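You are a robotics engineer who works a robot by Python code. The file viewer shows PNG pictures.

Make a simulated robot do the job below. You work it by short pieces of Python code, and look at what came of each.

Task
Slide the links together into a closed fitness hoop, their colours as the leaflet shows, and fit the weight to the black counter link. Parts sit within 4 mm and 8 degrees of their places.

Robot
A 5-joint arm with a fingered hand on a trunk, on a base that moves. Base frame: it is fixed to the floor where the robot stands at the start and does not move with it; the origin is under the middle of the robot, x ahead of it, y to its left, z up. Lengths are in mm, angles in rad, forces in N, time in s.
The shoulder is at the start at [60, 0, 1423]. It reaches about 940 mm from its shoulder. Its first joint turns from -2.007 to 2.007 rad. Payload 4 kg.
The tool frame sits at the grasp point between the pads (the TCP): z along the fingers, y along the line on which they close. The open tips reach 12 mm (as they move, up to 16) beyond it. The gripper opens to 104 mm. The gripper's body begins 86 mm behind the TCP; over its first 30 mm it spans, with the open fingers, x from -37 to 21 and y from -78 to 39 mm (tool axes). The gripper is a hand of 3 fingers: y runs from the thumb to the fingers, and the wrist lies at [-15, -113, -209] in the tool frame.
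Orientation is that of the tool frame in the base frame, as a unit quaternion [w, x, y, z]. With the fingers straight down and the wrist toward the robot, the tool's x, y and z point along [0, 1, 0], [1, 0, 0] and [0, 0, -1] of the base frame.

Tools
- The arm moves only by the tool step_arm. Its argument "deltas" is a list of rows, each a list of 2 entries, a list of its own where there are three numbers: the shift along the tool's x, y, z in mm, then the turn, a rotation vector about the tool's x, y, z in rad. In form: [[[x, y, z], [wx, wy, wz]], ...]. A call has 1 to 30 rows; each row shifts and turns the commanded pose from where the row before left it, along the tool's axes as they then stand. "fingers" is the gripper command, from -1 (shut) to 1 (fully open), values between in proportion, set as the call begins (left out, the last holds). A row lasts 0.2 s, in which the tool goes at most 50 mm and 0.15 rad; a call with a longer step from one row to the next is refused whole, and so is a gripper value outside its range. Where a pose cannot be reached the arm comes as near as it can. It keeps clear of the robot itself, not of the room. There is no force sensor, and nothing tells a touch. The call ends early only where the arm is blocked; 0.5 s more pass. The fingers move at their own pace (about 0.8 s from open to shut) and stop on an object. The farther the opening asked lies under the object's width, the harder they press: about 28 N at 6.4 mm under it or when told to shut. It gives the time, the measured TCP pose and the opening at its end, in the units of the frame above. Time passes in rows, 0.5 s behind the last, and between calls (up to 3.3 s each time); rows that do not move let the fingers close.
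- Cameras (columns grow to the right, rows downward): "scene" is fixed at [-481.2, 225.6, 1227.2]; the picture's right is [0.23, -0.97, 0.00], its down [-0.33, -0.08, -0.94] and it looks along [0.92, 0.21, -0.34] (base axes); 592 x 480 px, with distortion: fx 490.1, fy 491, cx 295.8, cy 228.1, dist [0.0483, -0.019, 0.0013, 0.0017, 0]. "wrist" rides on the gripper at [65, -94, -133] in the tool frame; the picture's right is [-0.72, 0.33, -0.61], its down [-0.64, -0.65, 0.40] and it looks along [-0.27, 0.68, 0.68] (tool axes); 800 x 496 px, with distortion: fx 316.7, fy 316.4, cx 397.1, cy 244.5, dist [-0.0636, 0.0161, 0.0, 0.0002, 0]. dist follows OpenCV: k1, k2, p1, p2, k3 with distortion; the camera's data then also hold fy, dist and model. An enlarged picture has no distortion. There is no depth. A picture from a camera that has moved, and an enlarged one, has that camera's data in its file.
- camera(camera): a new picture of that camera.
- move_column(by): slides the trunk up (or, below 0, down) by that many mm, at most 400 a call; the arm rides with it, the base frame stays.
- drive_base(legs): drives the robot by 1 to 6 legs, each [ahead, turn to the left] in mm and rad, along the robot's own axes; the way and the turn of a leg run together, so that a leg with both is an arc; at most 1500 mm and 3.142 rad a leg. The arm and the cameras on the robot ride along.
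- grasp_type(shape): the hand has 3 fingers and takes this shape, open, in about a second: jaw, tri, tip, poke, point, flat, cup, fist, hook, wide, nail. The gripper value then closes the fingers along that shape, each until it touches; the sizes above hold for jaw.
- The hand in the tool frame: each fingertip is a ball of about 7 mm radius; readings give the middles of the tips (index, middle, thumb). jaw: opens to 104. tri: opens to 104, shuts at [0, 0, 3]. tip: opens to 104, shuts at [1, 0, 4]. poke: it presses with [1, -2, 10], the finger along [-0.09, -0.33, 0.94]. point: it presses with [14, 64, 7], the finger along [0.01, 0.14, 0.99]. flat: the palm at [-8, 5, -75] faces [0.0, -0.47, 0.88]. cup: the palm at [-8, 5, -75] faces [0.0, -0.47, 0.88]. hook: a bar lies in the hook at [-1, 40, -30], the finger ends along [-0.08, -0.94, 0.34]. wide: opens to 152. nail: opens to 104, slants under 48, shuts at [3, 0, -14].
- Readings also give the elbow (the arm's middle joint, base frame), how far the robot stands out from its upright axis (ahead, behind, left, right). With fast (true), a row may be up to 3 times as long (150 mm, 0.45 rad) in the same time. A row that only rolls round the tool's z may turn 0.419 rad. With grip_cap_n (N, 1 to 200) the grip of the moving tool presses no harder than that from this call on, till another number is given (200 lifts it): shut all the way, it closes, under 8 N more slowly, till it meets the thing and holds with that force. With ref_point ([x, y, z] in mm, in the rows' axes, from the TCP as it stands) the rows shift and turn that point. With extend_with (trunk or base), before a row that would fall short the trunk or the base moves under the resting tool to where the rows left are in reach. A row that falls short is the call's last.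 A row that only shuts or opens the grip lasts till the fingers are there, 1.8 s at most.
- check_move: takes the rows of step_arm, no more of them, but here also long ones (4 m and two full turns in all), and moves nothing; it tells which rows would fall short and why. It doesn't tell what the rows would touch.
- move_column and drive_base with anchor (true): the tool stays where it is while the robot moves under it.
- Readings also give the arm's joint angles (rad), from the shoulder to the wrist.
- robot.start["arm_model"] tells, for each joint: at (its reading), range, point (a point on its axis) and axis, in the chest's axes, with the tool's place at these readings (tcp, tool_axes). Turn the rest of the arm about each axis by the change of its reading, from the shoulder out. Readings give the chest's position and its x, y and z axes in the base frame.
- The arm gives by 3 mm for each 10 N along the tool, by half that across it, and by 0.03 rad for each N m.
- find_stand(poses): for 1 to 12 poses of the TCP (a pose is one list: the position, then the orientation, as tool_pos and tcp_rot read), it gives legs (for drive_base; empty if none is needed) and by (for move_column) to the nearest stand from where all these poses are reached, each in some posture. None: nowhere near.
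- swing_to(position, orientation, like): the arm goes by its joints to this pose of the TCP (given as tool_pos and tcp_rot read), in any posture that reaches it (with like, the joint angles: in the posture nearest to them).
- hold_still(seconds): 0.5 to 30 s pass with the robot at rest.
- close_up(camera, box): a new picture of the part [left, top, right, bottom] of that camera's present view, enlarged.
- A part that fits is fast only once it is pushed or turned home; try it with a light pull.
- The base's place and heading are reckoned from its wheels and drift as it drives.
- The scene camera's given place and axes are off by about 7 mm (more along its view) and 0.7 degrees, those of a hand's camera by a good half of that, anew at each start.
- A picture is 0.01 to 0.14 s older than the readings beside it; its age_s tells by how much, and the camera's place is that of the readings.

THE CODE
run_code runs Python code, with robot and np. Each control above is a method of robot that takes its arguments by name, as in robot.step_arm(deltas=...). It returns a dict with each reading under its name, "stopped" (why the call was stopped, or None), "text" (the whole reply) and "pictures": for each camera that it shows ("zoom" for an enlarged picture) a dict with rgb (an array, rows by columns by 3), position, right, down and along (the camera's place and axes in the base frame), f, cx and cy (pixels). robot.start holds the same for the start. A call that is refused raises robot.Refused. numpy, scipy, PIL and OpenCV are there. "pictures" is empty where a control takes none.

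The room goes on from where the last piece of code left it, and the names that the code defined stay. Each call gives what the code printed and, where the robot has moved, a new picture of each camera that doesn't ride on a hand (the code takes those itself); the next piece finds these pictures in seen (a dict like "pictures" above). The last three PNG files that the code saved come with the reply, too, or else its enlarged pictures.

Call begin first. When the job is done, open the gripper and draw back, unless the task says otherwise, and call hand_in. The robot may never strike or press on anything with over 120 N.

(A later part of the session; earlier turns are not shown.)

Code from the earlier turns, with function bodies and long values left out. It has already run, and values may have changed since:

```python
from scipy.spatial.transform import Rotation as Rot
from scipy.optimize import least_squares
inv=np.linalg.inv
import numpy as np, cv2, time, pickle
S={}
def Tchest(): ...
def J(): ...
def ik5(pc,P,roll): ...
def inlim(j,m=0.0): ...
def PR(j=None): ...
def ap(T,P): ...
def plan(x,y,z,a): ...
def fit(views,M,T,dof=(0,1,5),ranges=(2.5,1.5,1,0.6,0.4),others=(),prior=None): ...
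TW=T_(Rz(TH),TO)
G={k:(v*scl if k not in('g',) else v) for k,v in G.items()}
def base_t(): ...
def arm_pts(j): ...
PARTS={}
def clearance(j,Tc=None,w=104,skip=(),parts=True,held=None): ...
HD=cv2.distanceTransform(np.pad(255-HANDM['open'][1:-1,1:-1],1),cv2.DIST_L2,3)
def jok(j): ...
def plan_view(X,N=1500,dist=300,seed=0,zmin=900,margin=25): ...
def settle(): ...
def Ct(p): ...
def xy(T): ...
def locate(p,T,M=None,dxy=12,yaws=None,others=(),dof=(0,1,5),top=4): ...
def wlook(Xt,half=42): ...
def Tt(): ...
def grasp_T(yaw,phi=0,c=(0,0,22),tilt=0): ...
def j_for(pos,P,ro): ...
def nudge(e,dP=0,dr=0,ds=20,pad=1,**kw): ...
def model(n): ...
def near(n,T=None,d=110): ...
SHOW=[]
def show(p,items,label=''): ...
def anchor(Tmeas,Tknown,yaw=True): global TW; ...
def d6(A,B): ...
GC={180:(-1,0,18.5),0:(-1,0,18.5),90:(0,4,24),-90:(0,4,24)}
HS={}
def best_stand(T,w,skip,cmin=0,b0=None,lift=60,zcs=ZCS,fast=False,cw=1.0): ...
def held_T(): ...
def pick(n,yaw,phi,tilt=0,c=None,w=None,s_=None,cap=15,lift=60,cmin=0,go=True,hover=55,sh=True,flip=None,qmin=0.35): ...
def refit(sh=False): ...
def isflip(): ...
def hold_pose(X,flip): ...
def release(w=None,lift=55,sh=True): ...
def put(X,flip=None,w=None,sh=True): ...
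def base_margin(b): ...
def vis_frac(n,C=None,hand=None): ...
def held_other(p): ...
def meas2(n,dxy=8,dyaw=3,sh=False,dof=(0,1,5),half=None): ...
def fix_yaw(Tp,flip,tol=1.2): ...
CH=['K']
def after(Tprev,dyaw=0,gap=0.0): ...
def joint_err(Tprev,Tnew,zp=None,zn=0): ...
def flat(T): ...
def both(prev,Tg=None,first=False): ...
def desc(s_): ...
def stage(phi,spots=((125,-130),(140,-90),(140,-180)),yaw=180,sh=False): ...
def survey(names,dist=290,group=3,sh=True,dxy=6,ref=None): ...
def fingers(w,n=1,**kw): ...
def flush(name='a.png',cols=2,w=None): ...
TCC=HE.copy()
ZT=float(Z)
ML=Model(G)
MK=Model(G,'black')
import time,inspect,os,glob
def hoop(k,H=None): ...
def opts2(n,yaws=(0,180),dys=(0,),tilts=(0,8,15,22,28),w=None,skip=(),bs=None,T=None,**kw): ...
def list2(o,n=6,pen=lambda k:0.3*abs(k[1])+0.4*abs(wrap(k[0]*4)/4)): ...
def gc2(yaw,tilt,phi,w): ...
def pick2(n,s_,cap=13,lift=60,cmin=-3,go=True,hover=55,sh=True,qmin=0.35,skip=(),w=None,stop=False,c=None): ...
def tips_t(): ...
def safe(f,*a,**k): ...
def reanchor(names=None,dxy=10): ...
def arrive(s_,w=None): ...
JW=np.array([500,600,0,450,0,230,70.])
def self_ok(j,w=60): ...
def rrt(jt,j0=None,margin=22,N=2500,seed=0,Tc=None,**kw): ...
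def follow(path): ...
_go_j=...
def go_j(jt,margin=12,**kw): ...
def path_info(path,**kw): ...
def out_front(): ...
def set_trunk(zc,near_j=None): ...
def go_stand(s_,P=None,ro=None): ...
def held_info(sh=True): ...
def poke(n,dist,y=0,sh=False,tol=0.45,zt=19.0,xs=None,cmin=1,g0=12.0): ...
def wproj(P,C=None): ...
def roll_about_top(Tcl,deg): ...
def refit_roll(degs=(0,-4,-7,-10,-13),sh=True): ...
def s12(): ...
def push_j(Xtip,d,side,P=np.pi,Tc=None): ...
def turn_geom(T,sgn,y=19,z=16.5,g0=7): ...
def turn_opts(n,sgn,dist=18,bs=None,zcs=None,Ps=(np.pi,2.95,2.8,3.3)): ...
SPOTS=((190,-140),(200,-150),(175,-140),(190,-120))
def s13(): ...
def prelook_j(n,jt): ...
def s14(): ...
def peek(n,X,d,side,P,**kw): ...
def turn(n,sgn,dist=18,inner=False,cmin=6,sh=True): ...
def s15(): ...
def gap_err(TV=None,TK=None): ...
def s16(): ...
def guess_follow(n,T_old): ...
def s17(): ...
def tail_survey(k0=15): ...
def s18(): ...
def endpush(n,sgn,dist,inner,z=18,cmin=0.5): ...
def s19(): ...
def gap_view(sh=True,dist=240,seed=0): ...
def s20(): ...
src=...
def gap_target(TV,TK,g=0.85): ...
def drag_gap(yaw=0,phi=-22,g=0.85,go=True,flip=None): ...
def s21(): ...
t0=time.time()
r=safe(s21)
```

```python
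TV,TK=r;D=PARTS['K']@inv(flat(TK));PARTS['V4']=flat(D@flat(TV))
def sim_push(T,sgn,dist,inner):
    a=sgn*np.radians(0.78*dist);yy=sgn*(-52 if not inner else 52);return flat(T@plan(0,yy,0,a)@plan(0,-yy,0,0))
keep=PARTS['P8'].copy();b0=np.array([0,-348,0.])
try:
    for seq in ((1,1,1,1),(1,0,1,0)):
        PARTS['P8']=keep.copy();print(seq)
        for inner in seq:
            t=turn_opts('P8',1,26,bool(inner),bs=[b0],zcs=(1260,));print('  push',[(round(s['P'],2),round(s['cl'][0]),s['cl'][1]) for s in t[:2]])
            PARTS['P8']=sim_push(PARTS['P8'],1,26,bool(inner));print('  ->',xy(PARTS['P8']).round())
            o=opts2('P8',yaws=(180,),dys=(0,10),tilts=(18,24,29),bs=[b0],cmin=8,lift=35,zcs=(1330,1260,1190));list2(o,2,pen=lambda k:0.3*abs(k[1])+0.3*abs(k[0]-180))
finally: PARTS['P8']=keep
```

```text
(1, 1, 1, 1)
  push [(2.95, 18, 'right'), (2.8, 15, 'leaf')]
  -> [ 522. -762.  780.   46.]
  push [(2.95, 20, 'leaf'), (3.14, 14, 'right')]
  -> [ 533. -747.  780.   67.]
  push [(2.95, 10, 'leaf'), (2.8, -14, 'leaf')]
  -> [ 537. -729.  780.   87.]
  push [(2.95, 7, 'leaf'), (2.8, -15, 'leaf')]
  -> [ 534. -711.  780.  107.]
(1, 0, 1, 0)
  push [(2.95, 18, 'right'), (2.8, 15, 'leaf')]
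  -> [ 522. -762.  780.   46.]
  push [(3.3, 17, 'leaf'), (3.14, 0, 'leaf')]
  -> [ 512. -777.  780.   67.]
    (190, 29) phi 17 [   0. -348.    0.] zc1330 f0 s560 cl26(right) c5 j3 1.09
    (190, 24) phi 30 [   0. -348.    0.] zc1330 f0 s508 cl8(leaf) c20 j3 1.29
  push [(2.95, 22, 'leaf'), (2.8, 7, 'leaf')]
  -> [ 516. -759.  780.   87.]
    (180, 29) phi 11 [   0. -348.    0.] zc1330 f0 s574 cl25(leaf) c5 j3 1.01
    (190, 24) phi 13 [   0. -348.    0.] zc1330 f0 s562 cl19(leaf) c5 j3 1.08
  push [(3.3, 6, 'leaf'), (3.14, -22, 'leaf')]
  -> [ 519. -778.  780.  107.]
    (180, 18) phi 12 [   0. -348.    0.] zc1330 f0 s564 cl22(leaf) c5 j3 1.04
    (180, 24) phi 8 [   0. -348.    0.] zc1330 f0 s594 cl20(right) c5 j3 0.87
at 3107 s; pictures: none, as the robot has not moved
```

```python
try:
    for seq in ((0,0,1,1),(0,1,1),(0,0,0)):
        PARTS['P8']=keep.copy();print(seq)
        for inner in seq:
            t=turn_opts('P8',1,26,bool(inner),bs=[b0],zcs=(1260,1190));print('  push',[(round(s['P'],2),s['zc'],round(s['cl'][0]),s['cl'][1]) for s in t[:3]])
            PARTS['P8']=sim_push(PARTS['P8'],1,26,bool(inner));print('  ->',xy(PARTS['P8']).round())
            o=opts2('P8',yaws=(180,),dys=(0,10),tilts=(18,24,29),bs=[b0],cmin=8,lift=35,zcs=(1330,1260,1190));list2(o,3,pen=lambda k:0.3*abs(k[1])+0.3*abs(k[0]-180))
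finally: PARTS['P8']=keep
```

```text
(0, 0, 1, 1)
  push [(3.3, 1260, 18, 'leaf'), (3.3, 1190, 16, 'leaf'), (3.14, 1260, 4, 'leaf')]
  -> [ 493. -784.  780.   46.]
  push [(3.3, 1260, 0, 'right'), (3.3, 1190, 0, 'right'), (3.14, 1260, -5, 'leaf')]
  -> [ 483. -799.  780.   67.]
    (180, 29) phi 25 [   0. -348.    0.] zc1330 f0 s523 cl13(right) c13 j3 1.26
    (190, 24) phi 25 [   0. -348.    0.] zc1330 f0 s521 cl8(right) c19 j3 1.26
  push [(2.95, 1260, 5, 'right'), (2.95, 1190, 5, 'right'), (2.8, 1260, -10, 'leaf')]
  -> [ 487. -781.  780.   87.]
    (180, 18) phi 25 [   0. -348.    0.] zc1330 f0 s502 cl20(leaf) c5 j3 1.32
    (180, 24) phi 17 [   0. -348.    0.] zc1330 f0 s541 cl22(right) c5 j3 1.18
    (190, 18) phi 17 [   0. -348.    0.] zc1330 f0 s529 cl23(right) c5 j3 1.23
  push [(3.14, 1190, 4, 'right'), (2.95, 1260, -15, 'leaf'), (2.95, 1190, -15, 'leaf')]
  -> [ 485. -763.  780.  107.]
    (180, 18) phi 11 [   0. -348.    0.] zc1330 f0 s532 cl19(leaf) c5 j3 1.23
    (180, 24) phi 8 [   0. -348.    0.] zc1330 f0 s560 cl34(leaf) c5 j3 1.10
    (180, 29) phi 5 [   0. -348.    0.] zc1330 f0 s585 cl30(right) c5 j3 0.96
(0, 1, 1)
  push [(3.3, 1260, 18, 'leaf'), (3.3, 1190, 16, 'leaf'), (3.14, 1260, 4, 'leaf')]
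  -> [ 493. -784.  780.   46.]
  push [(2.95, 1260, 10, 'right'), (2.95, 1190, 10, 'right'), (2.8, 1260, 5, 'leaf')]
  -> [ 503. -768.  780.   67.]
    (190, 29) phi 17 [   0. -348.    0.] zc1330 f0 s547 cl28(leaf) c5 j3 1.16
  push [(2.95, 1260, 13, 'leaf'), (2.95, 1190, 13, 'leaf'), (3.14, 1190, 9, 'right')]
  -> [ 507. -750.  780.   87.]
    (180, 29) phi 11 [   0. -348.    0.] zc1330 f0 s562 cl22(leaf) c5 j3 1.09
    (190, 29) phi 8 [   0. -348.    0.] zc1330 f0 s578 cl24(leaf) c5 j3 1.00
    (190, 24) phi 13 [   0. -348.    0.] zc1330 f0 s549 cl13(leaf) c12 j3 1.15
(0, 0, 0)
  push [(3.3, 1260, 18, 'leaf'), (3.3, 1190, 16, 'leaf'), (3.14, 1260, 4, 'leaf')]
  -> [ 493. -784.  780.   46.]
  push [(3.3, 1260, 0, 'right'), (3.3, 1190, 0, 'right'), (3.14, 1260, -5, 'leaf')]
  -> [ 483. -799.  780.   67.]
    (180, 29) phi 25 [   0. -348.    0.] zc1330 f0 s523 cl13(right) c13 j3 1.26
    (190, 24) phi 25 [   0. -348.    0.] zc1330 f0 s521 cl8(right) c19 j3 1.26
  push [(3.14, 1260, -4, 'right'), (3.14, 1190, -4, 'right'), (2.95, 1260, -17, 'leaf')]
  -> [ 479. -817.  780.   87.]
at 3107 s; pictures: none, as the robot has not moved
```

```python
src='''
def go_j(jt,margin=12,**kw):
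    if jt is None or not inlim(jt): raise RuntimeError('goal out of reach')
    behind=max(Tt()[0,3],(inv(TW)@Tchest()@arm_pts(jt)[3])[0,3])>400
    far=np.linalg.norm((jt-J())*JW)>130
    if not(behind and far):
        try: return _go_j(jt,margin=margin,**kw)
        except RuntimeError as e:
            if 'no clear path' not in str(e): raise
    for m in (24,16):
        path=rrt(jt,margin=m,**kw)
        if path: return follow(path)
    raise RuntimeError('no clear path')
'''
open('lib22.py','a').write(src);exec(src)
src=open('lib27.py').read().replace("a=sgn*dist/52;yy=sgn*(-28 if not inner else 28);PARTS[n]","a=sgn*dist/66;yy=sgn*(-45 if not inner else 45);PARTS[n]");open('lib27.py','w').write(src);exec(src)
s_=dict(b=np.array([0,-348,0.]),zc=1260,P=2.95,ro=0.3,w=WP)
def s22():
    arrive(s_);o=turn_opts('P8',1,26,True)[0];print(o['P'],o['cl'],o['j'])
    X,d,side=turn_geom(PARTS['P8'],1,True);jt=push_j(X+[0,0,46],d,side,o['P'])
    if prelook_j('P8',jt): turn('P8',1,26,True)
t0=time.time();safe(s22);print(time.time()-t0)
flush()
```

```text
base [  -1.33  -348.25    -0.026] asked [   0. -348.    0.] margin 44
 anchored on V1 [-0.9  0.4  0.6] 0.91
2.95 (18.32059902184733, 'right') [0.843 1.348 0.    1.124 0.    0.478 0.215]
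 way in ([[489.0, -149.0, 897.0], [502.0, -106.0, 897.0], [539.0, -125.0, 877.0], [578.0, -354.0, 919.0], [578.0, -487.0, 931.0], [569.0, -689.0, 905.0], [473.0, -785.0, 854.0]], (15.778655551229075, 'P8'))
 look from [ 491. -773.  861.] (21.964842332654218, 'P8')
 anchored on P8 [-5.8 -1.1 -0.5] 0.83
 turn P8 P 2.95 (18.32024079601456, 'right')
  seen off [-0.5  0.7  0.   0. ] 0.79 240
  turned by 15.1 [ 522.8 -754.9  780.4   41.2] 0.72 243
88.13160276412964
at 3154 s; pictures: scene, a.png
```

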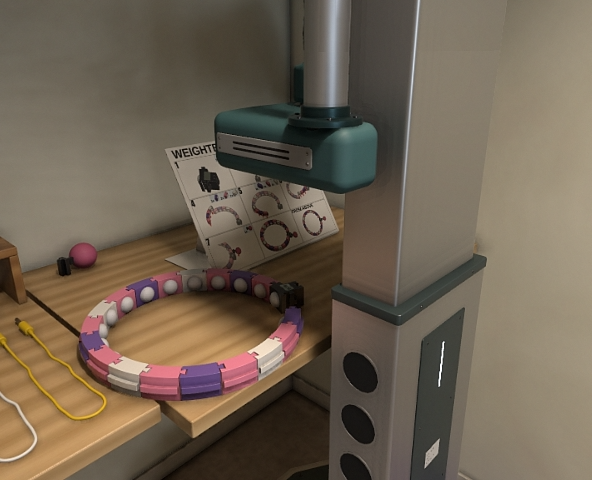

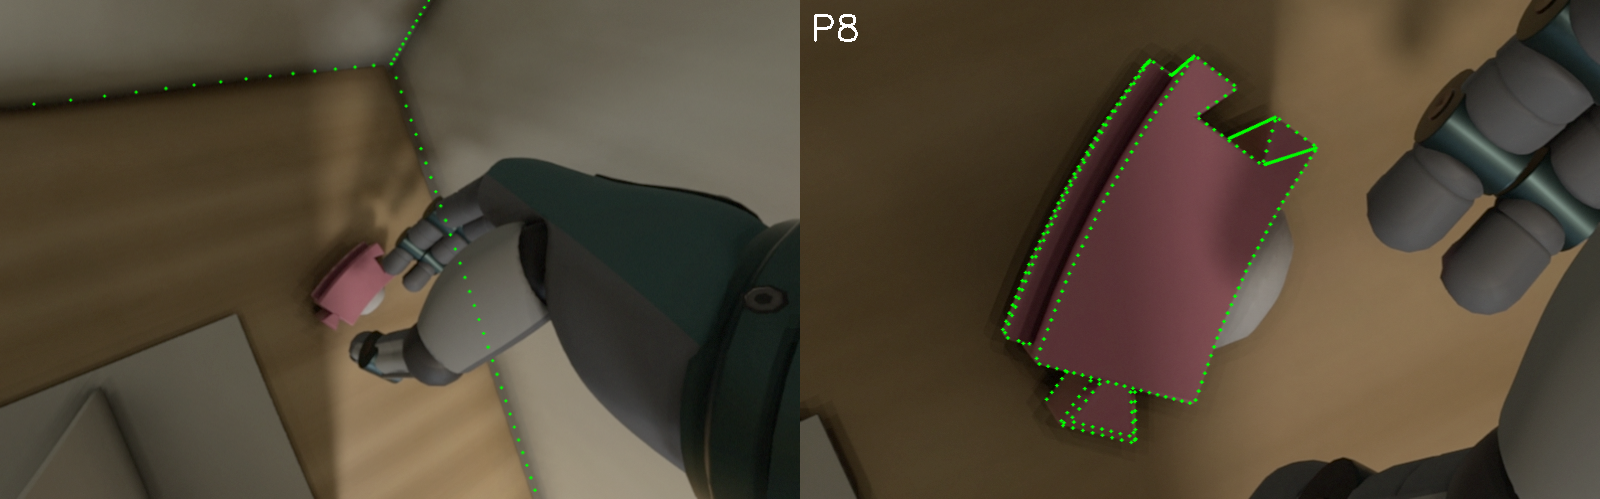

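```python
def p8_opts():
    o=opts2('P8',yaws=(180,),dys=(0,10,15),tilts=(18,24,29),bs=[base_t()],cmin=8,lift=35,zcs=(1330,1260,1190));list2(o,4,pen=lambda k:0.3*abs(k[1])+0.3*abs(k[0]-180))
    for inner in (False,True): print(' next push inner',inner,[(round(s['P'],2),round(s['cl'][0]),s['cl'][1]) for s in turn_opts('P8',1,26,inner)[:3]])
    return o
p8_opts()
safe(turn,'P8',1,28,False,cmin=10)
o=p8_opts()
flush()
```

```text
next push inner False [(3.3, 18, 'leaf'), (3.14, 2, 'leaf'), (2.95, -37, 'leaf')]
 next push inner True [(3.14, 22, 'right'), (2.95, 15, 'leaf'), (2.8, -1, 'leaf')]
 turn P8 P 3.30 (18.025387638345997, 'leaf')
  seen off [-0.8 -0.   0.  -0. ] 0.7 207
  turned by 15.9 [ 511.3 -773.7  780.4   57.1] 0.82 182
    (195, 29) phi 22 [   3. -350.   -0.] zc1260 f0 s534 cl22(leaf) c0 j3 1.39
 next push inner False [(3.3, 5, 'right'), (3.14, -6, 'leaf'), (2.8, -36, 'leaf')]
 next push inner True [(2.95, 23, 'right'), (2.8, 8, 'leaf')]
at 3172 s; pictures: scene, a.png
```

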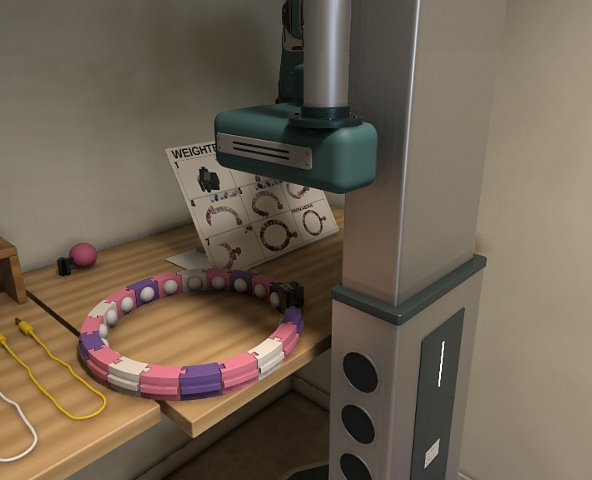

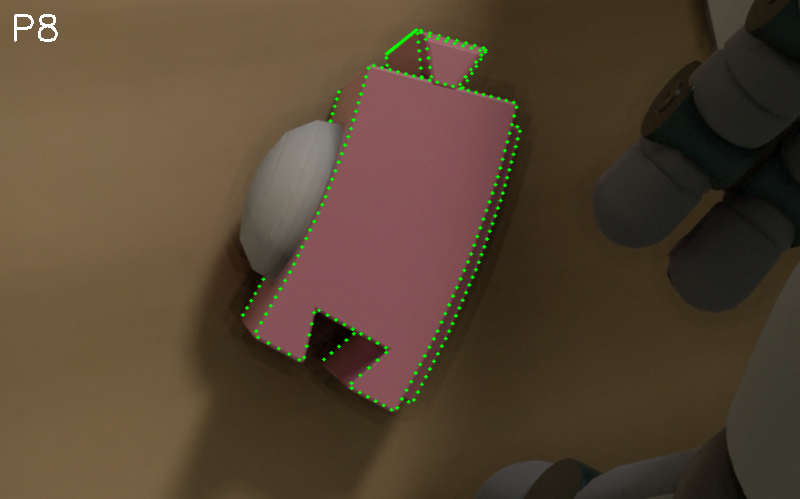

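```python
def s23():
    s1=o[195,29];s1['w']=56;nudge([0,0,15]);fingers(56)
    c=gc2(s1['yaw'],s1['tilt'],s1['phi'],56);T=PARTS['P8']@grasp_T(s1['yaw'],s1['phi'],c,s1['tilt'])
    jt=j_for(T[:3,3]+[0,0,48],s1['P'],s1['ro']);print(clearance(jt,w=56))
    path=rrt(jt,margin=24);print(path_info(path));follow(path);settle()
    pick2('P8',s1,go=False,hover=45,lift=35,cmin=8,sh=False);refit_roll(degs=(0,-4,-8,-12,4))
print(clearance(j_for(Tt()[:3,3]+[0,0,15],*PR()),w=56))
safe(s23);flush()
```

```text
(32.35258512964657, 'P8')
(15.530070998904215, 'P8')
([[533.0, -753.0, 874.0], [471.0, -763.0, 971.0], [509.0, -778.0, 859.0]], (15.48234953969044, 'P8'))
 seen off by [0.7 0.5 0.1] 0.78
 phi 21.4 clear (20.912965320452244, 'leaf')
 tips z [13.1  8.3 39.9] 41.7
 closed 38.3 moved [ 5.5  2.1  1.8  0.5 -0.8  2.9] 0.93 tips [[-30.0, -8.0, 12.0], [-27.0, 8.0, 8.0], [19.0, 8.0, 39.0]]
 refit [(0.73, 85), (0.73, 84), (0.73, 84), (0.72, 84)] pos [ 510.7 -767.2  805. ] ZYX [65.2 -5.5 -0.4] tips [[-28.0, -7.0, 3.0], [-26.0, 9.0, -2.0], [16.0, 4.0, 21.0]]
 lifted 31.4 slip [-0.3  2.9 13.9 -0.5 -4.8  5.1] 0.73 tips [[-28.0, -7.0, 3.0], [-26.0, 9.0, -2.0], [16.0, 4.0, 21.0]]
 refit [(0.68, 79), (0.72, 68), (0.72, 68), (0.72, 68)] pos [ 509.1 -768.2  832.5] ZYX [65.  -5.6  0.2] tips [[-27.0, -8.0, 3.0], [-26.0, 9.0, -2.0], [15.0, 4.0, 20.0]]
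 lifted 31.6 slip [-0.5  3.1 14.1 -0.  -4.8  5. ] 0.68 tips [[-27.0, -8.0, 3.0], [-26.0, 9.0, -2.0], [15.0, 4.0, 20.0]]
 roll fits [(-4, 0.67, 79), (4, 0.71, 66), (0, 0.65, 76), (-12, 0.5, 70), (-8, 0.49, 69)] [ 509.1 -768.2  832.6] [65.1 -5.6 -0. ] [[-27.0, -8.0, 3.0], [-26.0, 9.0, -2.0], [15.0, 4.0, 20.0]]
at 3194 s; pictures: scene, a.png
```

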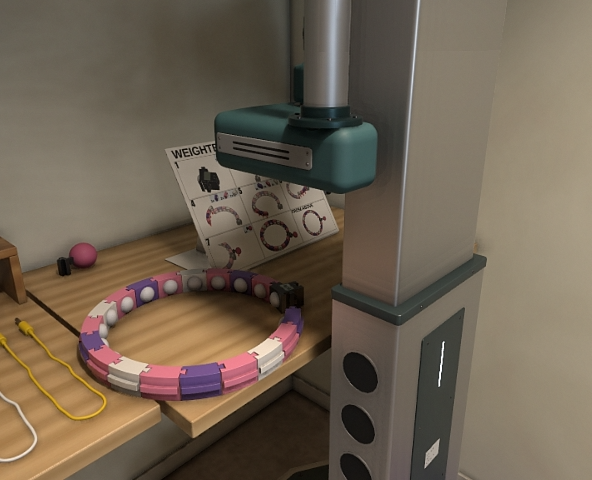

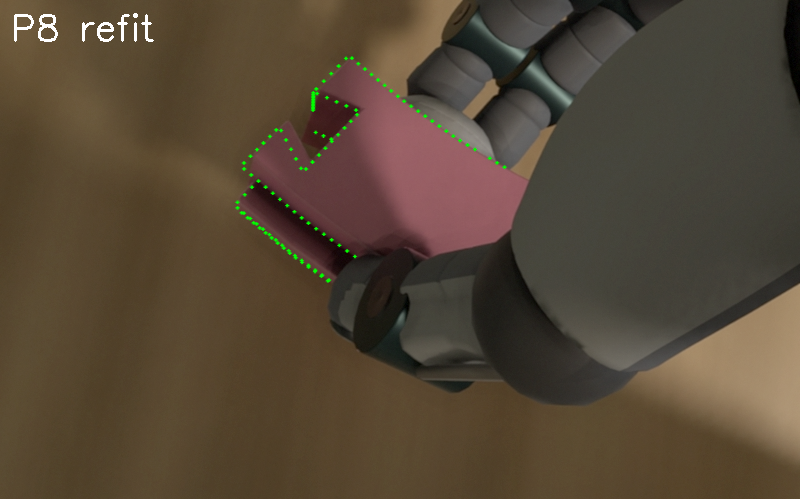

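```python
def refit_ray(ds=(8,12,16),degs=(0,-4,-8,4),sh=True):
    n=HS['n'];C=Tt()@TCC;p=wlook((C@HS['Tcl'])[:3,3]+[0,0,20],42);p['hand']=39;best=[]
    for dd in ds:
        T1=HS['Tcl'].copy();v=ap(T1,np.array([[0,-10,G['H']]]))[0];T1[:3,3]+=v/np.linalg.norm(v)*dd
        for d in degs:
            T,q=fit([(p,np.eye(4))],model(n),roll_about_top(T1,d),dof=range(6),ranges=(1.5,1,.6,.4));best.append((q['q']*np.sqrt(q['n']),T,q,(dd,d)))
    best.sort(key=lambda z:-z[0]);HS['Tcl']=best[0][1];Th=Tt()@held_T()
    print(' fits',[(b[3],b[2]['q'],b[2]['n']) for b in best[:4]],Th[:3,3].round(1),Rot.from_matrix(Th[:3,:3]).as_euler('ZYX',degrees=True).round(1),ap(inv(Th),tips_t()).round().tolist())
    if sh: show(p,[(model(n),Ct(p)@HS['Tcl'])],n+' refit')
refit_ray();print(S['grip_width']);flush()
```

```text
fits [((16, -4), 0.8, 141), ((16, 0), 0.75, 108), ((8, -4), 0.69, 79), ((8, -8), 0.69, 79)] [ 511.8 -766.4  821.4] [ 65.1 -13.2  -1.2] [[-26.0, -6.0, 18.0], [-26.0, 10.0, 13.0], [18.0, 5.0, 30.0]]
31.6
at 3194 s; pictures: a.png
```

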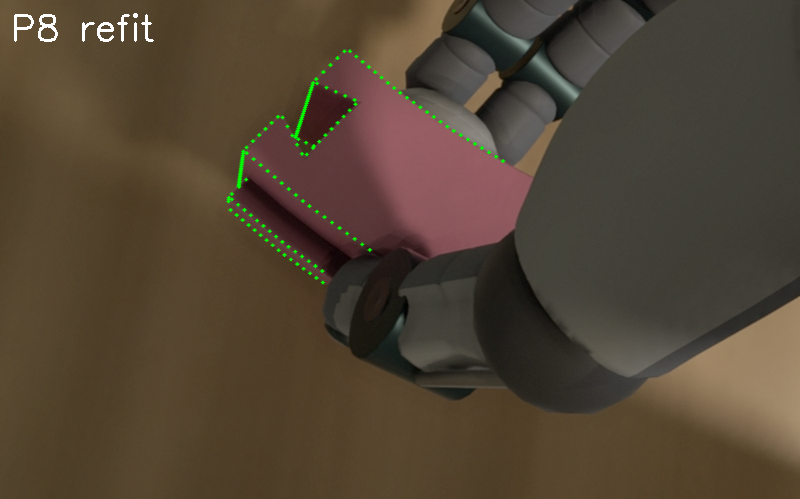

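```python
Tp,a,b=gap_err();print(a,b,xy(Tp))
for phi in (-35,-30,-25,-20,-15):
    s_=best_stand(Tp@grasp_T(180,phi,GC[180]),46,('V4','K'),cmin=0,fast=False,b0=np.array([-200,-300,0.]));print(phi,desc(s_) if s_ else None,base_margin(s_['b']) if s_ else '')
def s24():
    out_front();set_trunk(1400);stage(-28,spots=SPOTS,sh=True)
t0=time.time();safe(s24);print(time.time()-t0)
flush()
```

```text
[0.003 1.124 0.655] [0.091 1.108 1.473] [  95.701 -278.691  780.382 -125.501]
-35 [-299. -350.  -10.] zc1260 f0 s190 cl26(P9) c6 41.514798628525114
-30 [-283. -349.  -40.] zc1260 f0 s205 cl30(P9) c7 43.21894147051006
-25 [-201. -349.  -30.] zc1330 f0 s130 cl34(P9) c11 42.651633912843124
-20 [-156. -354.  -30.] zc1330 f0 s100 cl37(P9) c14 37.690465751050624
-15 [-112. -355.  -30.] zc1400 f0 s70 cl41(P9) c18 36.655649712610796
 way out ([[503.0, -775.0, 844.0], [509.0, -760.0, 919.0], [506.0, -747.0, 967.0], [520.0, -378.0, 951.0], [573.0, -201.0, 953.0], [328.0, -77.0, 900.0]], (25.39376152196897, 'leaf'))
 held 30.7 [-0.3 -0.1 -2.2 -1.4 -2.1  0.4] 0.84
stage at [ 200. -150.   30.] [  12. -335.    0.] zc1400 f1 s310 cl79(V4) c1 [  10. -162.    0.] zc1400 f1 s270 cl46(leaf) c4
place stand [  12. -335.    0.] zc 1400 flip 1 s 310 clear (79.36722214853141, 'V4')
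base [  12.739 -334.072    0.147] asked [  11.825 -335.172    0.   ] margin 42
 anchored on W1 [ 3.9 -0.5 -0.2] 0.74
 yaw off by -0.4
 released P8 [ 200.9 -149.2   28. ] shift [-0.7 -0.  -1.2] 0.9
96.986168384552
at 3231 s; pictures: scene, a.png
```

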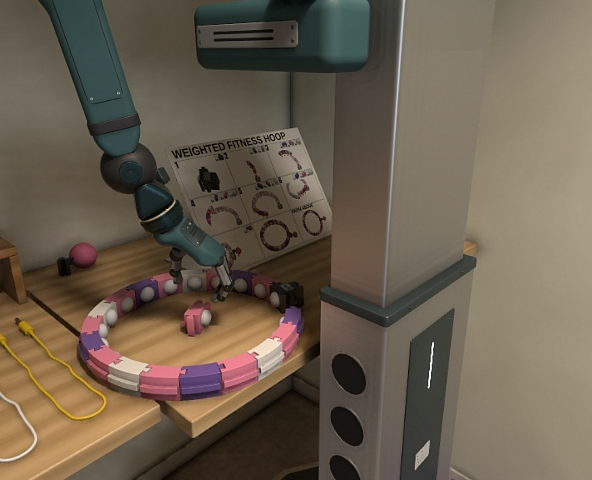

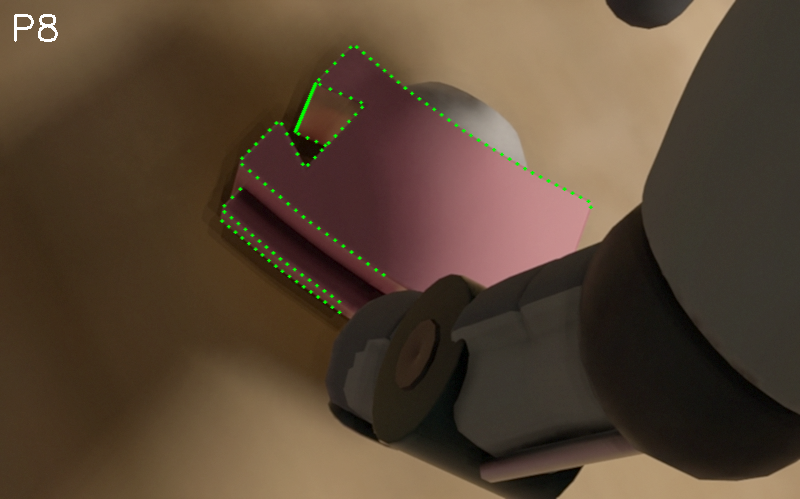

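```python
for tilt in (12,16,18):
  for phi in (-25,-20,-15):
    c=gc2(180,tilt,phi,52);Tg=grasp_T(180,phi,c,tilt)
    a=best_stand(PARTS['P8']@Tg,52,('P8',),cmin=8,zcs=(1400,));s_=best_stand(Tp@Tg,46,('V4','K'),cmin=0,b0=np.array([-200,-300,0.]),zcs=(1400,))
    print(tilt,phi,'pick',desc(a) if a else None,'| ins',desc(s_) if s_ else None)
p=wlook(PARTS['P8'][:3,3]+[0,0,18],40)
```

```text
12 -25 pick [ -25. -142.    0.] zc1400 f1 s265 cl54(leaf) c4 | ins [-304. -350.  -10.] zc1400 f0 s250 cl33(P9) c4
12 -20 pick [ -38. -152.    0.] zc1400 f1 s265 cl67(leaf) c4 | ins [-268. -353.  -40.] zc1400 f0 s250 cl37(P9) c5
12 -15 pick [ -47. -166.    0.] zc1400 f1 s265 cl79(leaf) c4 | ins [-168. -354.  -30.] zc1400 f0 s160 cl41(P9) c9
16 -25 pick [ -35. -131.    0.] zc1400 f1 s265 cl59(leaf) c4 | ins [-301. -331.    0.] zc1400 f0 s250 cl34(P9) c3
16 -20 pick [ -50. -141.    0.] zc1400 f1 s265 cl71(leaf) c4 | ins [-278. -352.  -10.] zc1400 f0 s250 cl37(P9) c3
16 -15 pick [ -62. -157.    0.] zc1400 f1 s265 cl79(K) c4 | ins [-204. -350.  -30.] zc1400 f0 s205 cl41(P9) c6
18 -25 pick [ -39. -124.    0.] zc1400 f1 s265 cl61(leaf) c4 | ins [-298. -314.    0.] zc1400 f0 s250 cl34(P9) c3
18 -20 pick [ -55. -133.    0.] zc1400 f1 s265 cl74(leaf) c4 | ins [-292. -350.    0.] zc1400 f0 s265 cl38(P9) c2
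18 -15 pick [ -69. -150.    0.] zc1400 f1 s265 cl78(K) c4 | ins [-252. -351.  -40.] zc1400 f0 s265 cl41(P9) c4
at 3231 s; pictures: 3372_zoom.png
```

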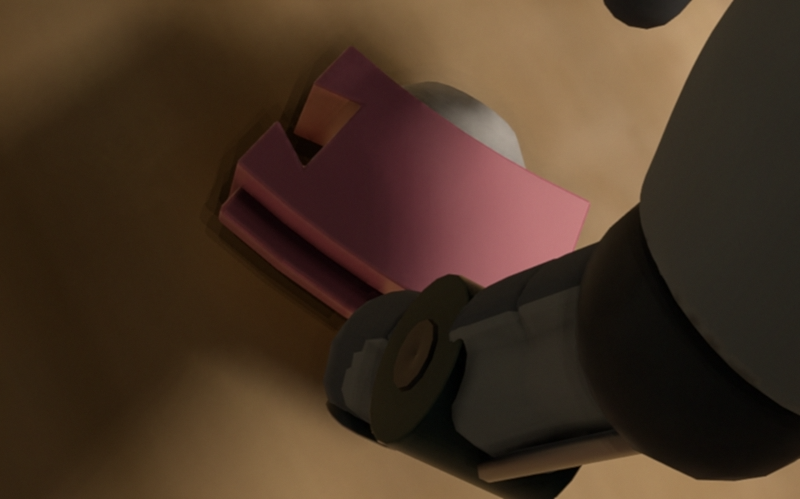

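```python
def s25():
    c=(-3.3,0,23);Tg=grasp_T(180,-24,c,17)
    a=best_stand(PARTS['P8']@Tg,52,('P8',),cmin=8,zcs=(1400,));a.update(yaw=180,tilt=17,phi=-24,w=52)
    arrive(a)
    TV,TK=gap_view(sh=False);anchor(TK,PARTS['K'],yaw=False);globals()['VK']=inv(flat(TK))@flat(TV);PARTS['V4']=flat(PARTS['K']@VK)
    pick2('P8',a,go=False,hover=55,lift=60,c=c,sh=False,zlow=10.5);held_info()
    s_=best_stand(gap_err()[0]@inv(held_T()),46,('V4','K'),cmin=0,zcs=(1400,));print(desc(s_))
t0=time.time();safe(s25);print(time.time()-t0)
flush()
```

```text
base [ -41.124 -127.703    0.496] asked [ -40.244 -129.152    0.   ] margin 95
 anchored on P8 [ 2.  -2.2 -0. ] 0.75
 gap [0.04 1.14 0.26] [0.13 1.12 1.6 ] z -0.6 [0.82, 0.84] V4 in K [-34.42 -97.5  -37.86]
 seen off by [-0.5 -0.6  0.2] 0.81
 phi -25.1 clear (60.41267656018947, 'leaf')
 tips z [11.8 18.3 31.3] 42.8
 closed 32.3 moved [ 4.3 -0.6  2.  -0.2  0.7  1.3] 0.7 tips [[-27.0, -6.0, 11.0], [-28.0, 9.0, 18.0], [19.0, -3.0, 29.0]]
 lifted 29.4 slip [-0.4  0.5 -1.3  0.3 -0.7  0.7] 0.82 tips [[-26.0, -7.0, 12.0], [-28.0, 9.0, 20.0], [18.0, -2.0, 30.0]]
 lifted 29.4 slip [-0.5  0.6 -1.4  0.2 -0.7  0.8] 0.82 tips [[-26.0, -7.0, 12.0], [-28.0, 9.0, 20.0], [18.0, -3.0, 30.0]]
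 held at [ 204.  -147.9  839.6] [30.5 -0.1 -0.1]
  29.4 [-0.1  0.1 -0.1 -0.3 -0.   0.1] {'q': 0.84, 'rms': 0.112, 'n': 233}
[-303. -303.    0.] zc1400 f0 s250 cl38(P9) c7
94.41964316368103
at 3277 s; pictures: scene, a.png
```

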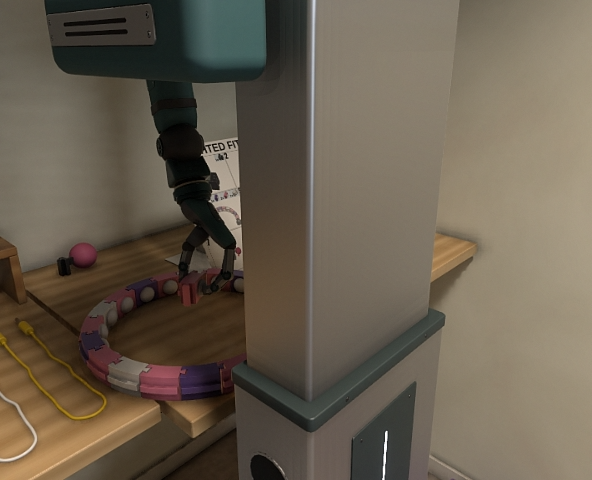

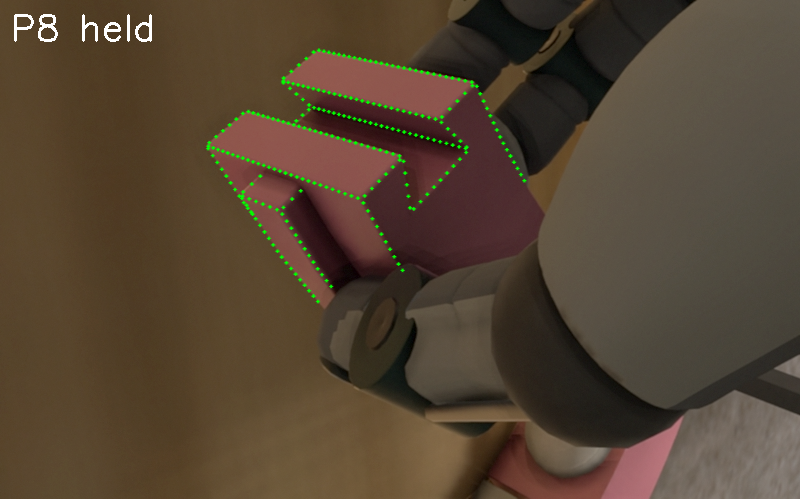

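```python
src='''
def best_pose(Th,Tgoal,wy=1.0,wt=0.7):
    """changes of place, pitch and roll that bring the held part nearest to Tgoal"""
    Tc=inv(TW)@Tchest();j0=J();P0,r0=PR();p0=arm_pts(j0)[3][:3,3];Tg=inv(Tc@arm_pts(j0)[3])@Th
    def pose(x): return Tc@arm_pts(ik5(p0+Tc[:3,:3].T@x[:3],P0+x[3]/100,r0+x[4]/100))[3]@Tg
    def r(x):
        D=inv(Tgoal)@pose(x);a=np.degrees(Rot.from_matrix(D[:3,:3]).as_rotvec());return np.r_[D[:3,3]*3,a[:2]*wt,a[2]*wy]
    s=least_squares(r,np.zeros(5),diff_step=None,x_scale=1.0);D=inv(Tgoal)@pose(s.x)
    return s.x[:3],s.x[3]/100,s.x[4]/100,np.degrees(Rot.from_matrix(D[:3,:3]).as_rotvec())
def errs19(Th,Tv):
    Tk=Tv@inv(VK);return joint_err(Tv,Th),joint_err(Th,Tk,0,G['H'])
def align19(h=3.0,sh=True):
    REL=inv(PARTS['V4'])@gap_err(PARTS['V4'],PARTS['V4']@inv(VK))[0];Tv=None;nrot=0
    refit();Th=Tt()@held_T();e,dP,dr,res=best_pose(Th,plan(0,0,G['H']+h+5,0)@PARTS['V4']@REL);nudge(e,dP,dr,ds=10)
    for it in range(25):
        Th,Tv,qh,qp,slip,p=both('V4',Tv,first=it==0);Tgoal=plan(0,0,G['H']+h,0)@Tv@REL
        if min(qh['q'],qp['q'])<0.4 or qp['n']<40: show(p,[(ML,Th),(ML,Tv)],'?');raise RuntimeError('poor fit %s %s'%(qh,qp))
        D=inv(Tgoal)@Th;a=np.degrees(Rot.from_matrix(D[:3,:3]).as_rotvec());e,dP,dr,res=best_pose(Th,Tgoal)
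        e1,e2=errs19(Th,Tv);print('  ',D[:3,3].round(2),a.round(2),'best',res.round(2),'|',e1[:2].round(2),e2[:2].round(2),qh['q'],qp['q'])
        rot=np.abs(a-res).max()>0.45 and nrot<4
        if not rot and abs(D[0,3])<0.35 and abs(D[1,3])<0.4 and -1.5<D[2,3]<1.5: break
        if rot: nrot+=1;nudge(e+[0,0,0.5],dP,dr)
        else: nudge((Tgoal[:3,3]-Th[:3,3])*(0.75 if np.abs(D[:3,3]).max()<1.5 else 1))
    if sh: show(p,[(ML,Th),(ML,Tv),(MK,Tv@inv(VK))],'aligned');pp=wlook(Tgoal[:3,3],85);show(pp,[(ML,Th),(ML,Tv),(MK,Tv@inv(VK))],'')
    return Th,Tv
'''
open('lib29.py','w').write(src);exec(src)
def s26():
    Tp=gap_err()[0];s_=best_stand(Tp@inv(held_T()),46,('V4','K'),cmin=0,zcs=(1400,));flip=s_['flip']
    go_stand(s_,s_['P'],s_['ro'])
    for it in range(3):
        go_j(hold_pose([Tp[0,3],Tp[1,3],ZT+65],flip)[0],held=held_T(),margin=8);settle();refit()
        reanchor(['V4']) or reanchor()
        b=base_t();fix_yaw(Tp,flip,1.5)
        if np.abs(b-base_t()).max()<0.5: break
    return align19()
t0=time.time();r=safe(s26);print(time.time()-t0)
flush()
```

```text
base [-301.245 -303.392    0.228] asked [-302.578 -302.996    0.   ] margin 89
 anchored on V4 [ 3.9 -1.6 -0.9] 0.72
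 yaw off by -2.2
 yaw off by 0.4
 anchored on V4 [ 1.3 -1.  -0.1] 0.78
 yaw off by -0.3
   [-1.8   0.78  5.77] [-0.06  0.5  -0.04] best [-0.2   0.19  0.07] | [-1.88  1.63] [1.84 0.06] 0.81 0.77
   [-0.54 -0.39  0.63] [ 0.    0.52 -0.33] best [-0.08  0.08  0.03] | [-0.56  0.66] [0.58 1.43] 0.8 0.74
   [ 0.43 -0.74  0.56] [ 0.08  0.58 -0.38] best [-0.08  0.08  0.03] | [0.43 0.47] [-0.35  1.92] 0.81 0.74
   [-0.2   0.25  0.67] [-0.21  0.16 -0.12] best [-0.14  0.13  0.05] | [-0.25  1.35] [0.24 0.86] 0.79 0.73
73.6519033908844
at 3302 s; pictures: scene, a.png
```

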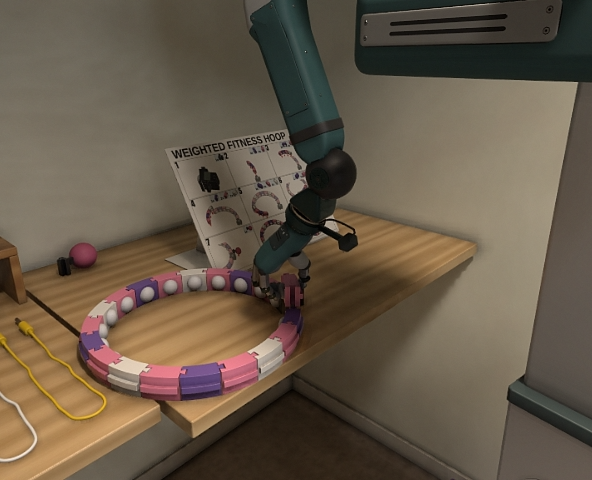

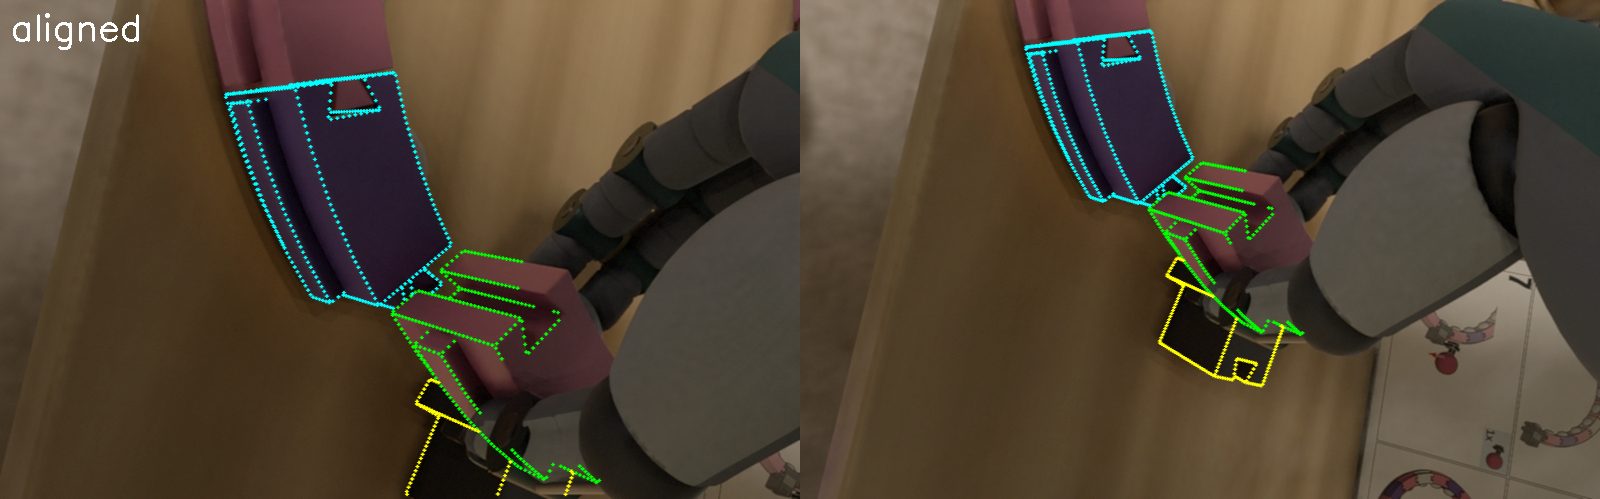

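```python
src='''
def lower19(Th,Tv,goals=(-2.5,-6,-12,-21,-31,-38.4)):
    Tcl0=HS['Tcl'].copy();e=joint_err(Tv,Th)
    for goal in goals:
        nudge([0,0,goal-e[2]],ds=2.0)
        Th,Tv,qh,qp,slip,p=both('V4',Tv);e=joint_err(Tv,Th);tot=d6(Tcl0,HS['Tcl'])
        print('  at',goal,e.round(2),'slip',tot.round(1),qh['q'],qp['q'],'V4 moved',(xy(Tv)-xy(PARTS['V4'])).round(1))
        if np.abs(tot[3:5]).max()>2.5 or tot[2]>2.0 or e[2]>goal+2.4:
            show(p,[(ML,Th),(ML,Tv)],'caught');return False,Th,Tv
    show(p,[(ML,Th),(ML,Tv)],'seated');return True,Th,Tv
'''
open('lib29.py','a').write(src);exec(src)
r2=safe(lower19,*r)
flush()
```

```text
at -2.5 [ 0.41  1.5  -0.84 -0.28  1.93  0.85] slip [0.1 0.1 0.5 2.1 0.4 0.2] 0.79 0.69 V4 moved [ 0.1 -0.   0.1  0.7]
  at -6 [ 0.31  1.02 -7.21  0.42  9.07  2.97] slip [0.3 0.4 1.  9.5 1.3 1.1] 0.68 0.76 V4 moved [ 2.6 -2.6  0.1  0.8]
at 3305 s; pictures: scene, a.png
```

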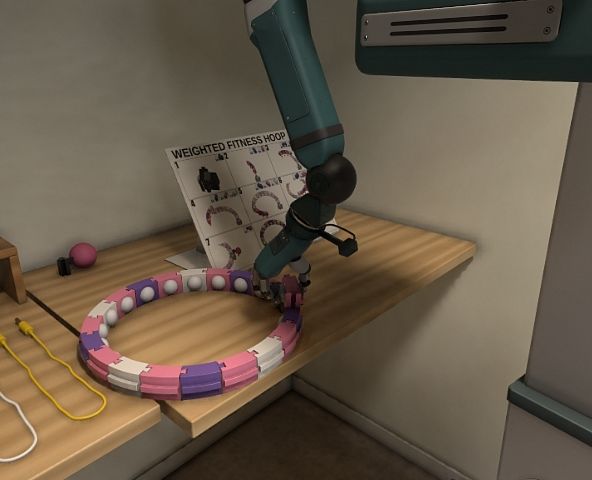

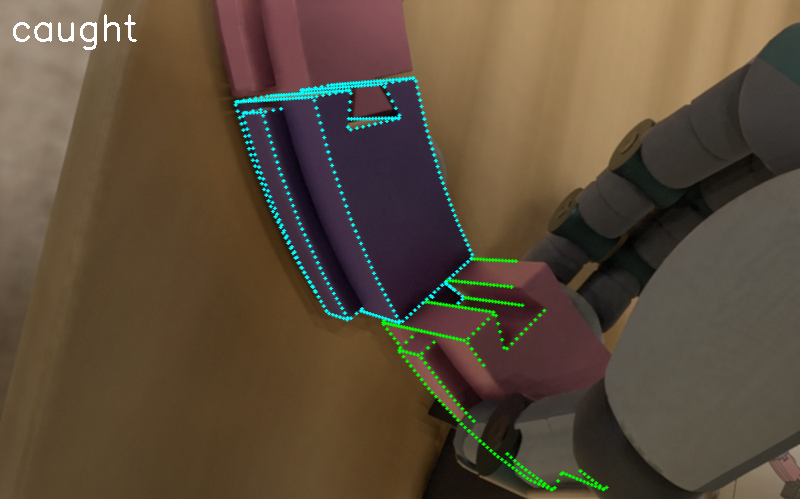

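```python
def s27():
    Th,Tv=r2[1:]
    pp=wlook((Tv@inv(VK))[:3,3]+[0,0,25],55);Tk0=PARTS['K']
    Tk,qk=locate(pp,Tk0,MK,dxy=4,yaws=np.radians([-3,0,3]),others=[(ML,Th)],top=2);print('K',(xy(Tk)-xy(Tk0)).round(2),qk)
    print('joint to K',joint_err(Th,Tk,0,G['H']).round(2));show(pp,[(MK,Tk),(ML,Th)],'caught')
    for dz in (4,5,6):
        nudge([0,0,dz],ds=2.0);Th,Tv,qh,qp,slip,p=both('V4',Tv);print(joint_err(Tv,Th).round(2),slip.round(1),(xy(Tv)-xy(PARTS['V4'])).round(1))
    nudge([0,0,25],ds=10);d,q=refit();print(d.round(1),q)
    PARTS['V4']=flat(Tv)
safe(s27);flush()
```

```text
K [ 1.25 -0.41  0.    0.63] {'q': 0.68, 'rms': 0.096, 'n': 108}
joint to K [ 0.06 -0.6  -1.25  1.27 -9.55  0.12]
[ 0.36  0.88 -6.71  1.02  7.61  2.23] [ 0.  -0.1 -0.2 -1.6 -0.3  1. ] [ 0.6 -3.4  0.7  1.1]
[0.35 0.01 0.3  2.46 4.61 1.15] [ 0.   0.3  0.1 -3.1 -0.5  0.3] [ 1.4 -4.2 -0.1 -0. ]
[-0.54  0.65  6.97  2.5   4.72  1.24] [ 0.   0.   0.1  0.2  0.  -0.1] [ 1.7 -3.3  0.1 -0.2]
[-0.2  0.  -0.1  0.7  0.2 -0.8] {'q': 0.84, 'rms': 0.115, 'n': 230}
at 3309 s; pictures: scene, a.png
```

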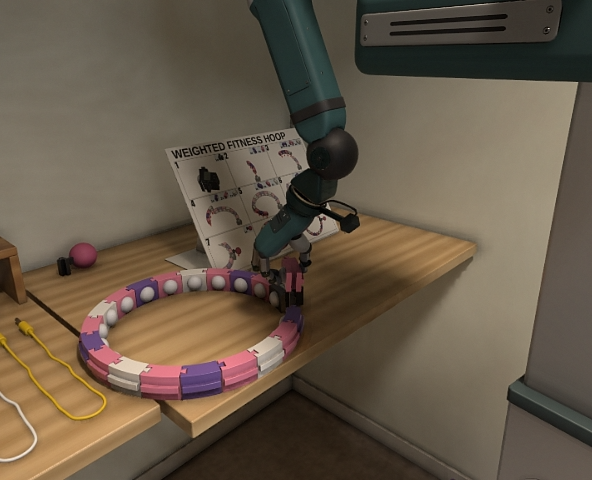

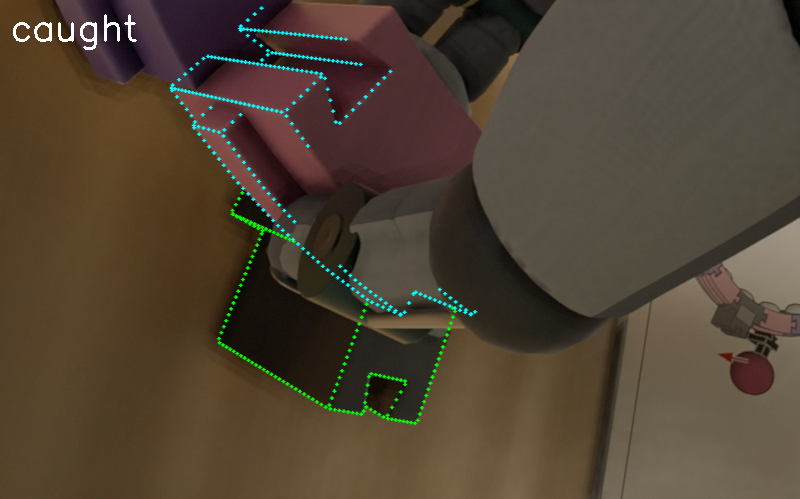

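```python
src='''
def view_from(X,az,el,dist=210,N=6000,margin=15,seed=0,half=20):
    """arm pose whose camera sees X from about this azimuth and elevation"""
    rng=np.random.default_rng(seed);Tc=inv(TW)@Tchest();Tci=inv(Tc);X=np.array(X,float);j0=J()
    want=np.array([np.cos(np.radians(el))*np.cos(np.radians(az)),np.cos(np.radians(el))*np.sin(np.radians(az)),np.sin(np.radians(el))]);c=[]
    for k in range(N):
        P=rng.uniform(1.4,4.0);ro=rng.uniform(-2.9,2.9);cp=X+want*dist+rng.normal(size=3)*18;pos=cp.copy();j=None
        for it in range(3):
            j=ik5(ap(Tci,pos[None])[0],P,ro)
            if j is None: break
            pos=pos+cp-(Tc@arm_pts(j)[3]@TCC)[:3,3]
        if not jok(j): continue
        C=Tc@arm_pts(j)[3]@TCC;v=C[:3,3]-X;d=np.linalg.norm(v);uv,ok=wproj([X],C)
        if not ok[0] or not(5<uv[0,0]<795 and 5<uv[0,1]<490) or HD[int(uv[0,1]),int(uv[0,0])]<316*half*1.3/d: continue
        c.append((np.degrees(np.arccos(v@want/d))+abs(d-dist)*0.1+np.linalg.norm((j-j0)*JW)*0.005,j))
    c.sort(key=lambda z:z[0])
    for _,j in c:
        if self_ok(j) and clearance(j,w=104)[0]>margin: return j
'''
open('lib30.py','w').write(src);exec(src)
def s28():
    flip=isflip();put([165,-165],flip,w=52,sh=False);fingers(104)
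    T=PARTS['P8'];X=ap(T,np.array([[-3,30,12.]]))[0];a=xy(T)[3]+99
    for az,el in ((a+50,40),(a-40,35),(a,35)):
        j=view_from(X,az,el)
        if j is None: print('no view',az);continue
        go_j(j,margin=14);settle();T2,q,p=meas2('P8',dxy=5);X2=ap(T2,np.array([[-3,30,18.]]))[0]
        p=wlook(X2,17);im=(255*(p['rgb']/255.)**0.6).astype(np.uint8);SHOW.append(cv2.resize(im,(800,499)));show(p,[(ML,T2)])
t0=time.time();safe(s28);print(time.time()-t0);flush()
```

```text
released P8 [ 165.6 -164.5 -120.8] shift [ 0.6 -0.5  0.9] 0.84
no view 28.2090659788757
no view -61.7909340211243
no view -21.7909340211243
28.143353939056396
at 3321 s; pictures: scene, a.png
```

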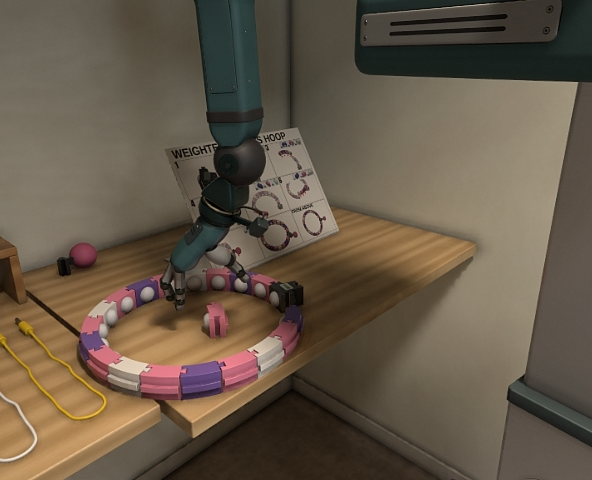

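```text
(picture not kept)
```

```python
def s29():
    T=PARTS['V4'];X=ap(T,np.array([[-3,30,18.]]))[0]
    for az,el in ((-125,25),(-100,35)):
        j=view_from(X,az,el,dist=190)
        if j is None: print('no view',az);continue
        go_j(j,margin=14);settle();T2,q,p=meas2('V4',dxy=6);X2=ap(T2,np.array([[-3,30,18.]]))[0];print(q,Ct(p)[:3,3]-X2)
        p=wlook(X2,24);im=(255*(p['rgb']/255.)**0.55).astype(np.uint8);SHOW.append(cv2.resize(im,(800,499)));show(p,[(ML,T2)])
    X=ap(PARTS['K'],np.array([[-2,-24,25.]]))[0];j=view_from(X,170,45,dist=190)
    if j is not None:
        go_j(j,margin=14);settle();T2,q,p=meas2('K',dxy=6);X2=ap(T2,np.array([[-2,-24,22.]]))[0];print(q)
        p=wlook(X2,24);im=(255*(p['rgb']/255.)**0.5).astype(np.uint8);SHOW.append(cv2.resize(im,(800,499)));show(p,[(MK,T2)])
t0=time.time();safe(s29);print(time.time()-t0);flush()
```

```text
ERR RuntimeError('not in view [816.961  29.381]') [('meas2', 14), ('wlook', 5), ('look', 11)]
12.2897367477417
at 3328 s; pictures: scene, a.png
```

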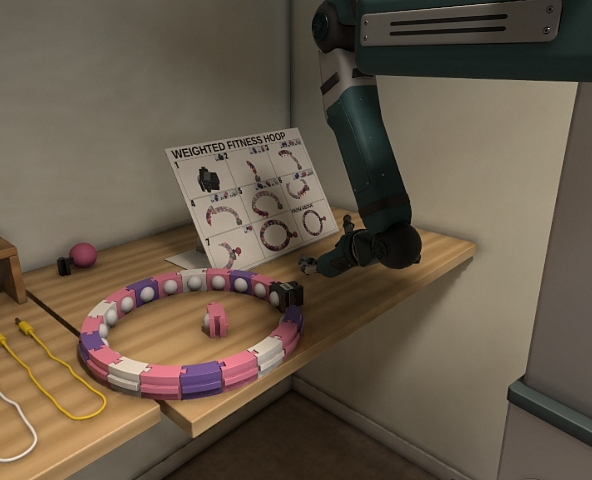

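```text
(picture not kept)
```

```python
print(clearance(J(),w=104))
src=open('lib30.py').read().replace("5<uv[0,0]<795 and 5<uv[0,1]<490","90<uv[0,0]<680 and 60<uv[0,1]<430").replace("margin=15","margin=25").replace("N=6000","N=12000");open('lib30.py','w').write(src);exec(src)
t0=time.time();safe(s29);print(time.time()-t0);flush()
```

```text
(21.887086016656184, 'K')
no view -125
{'q': 0.63, 'rms': 0.112, 'n': 168} [ -64.734 -178.41   152.623]
{'q': 0.73, 'rms': 0.142, 'n': 282}
50.28291964530945
at 3342 s; pictures: scene, a.png
```

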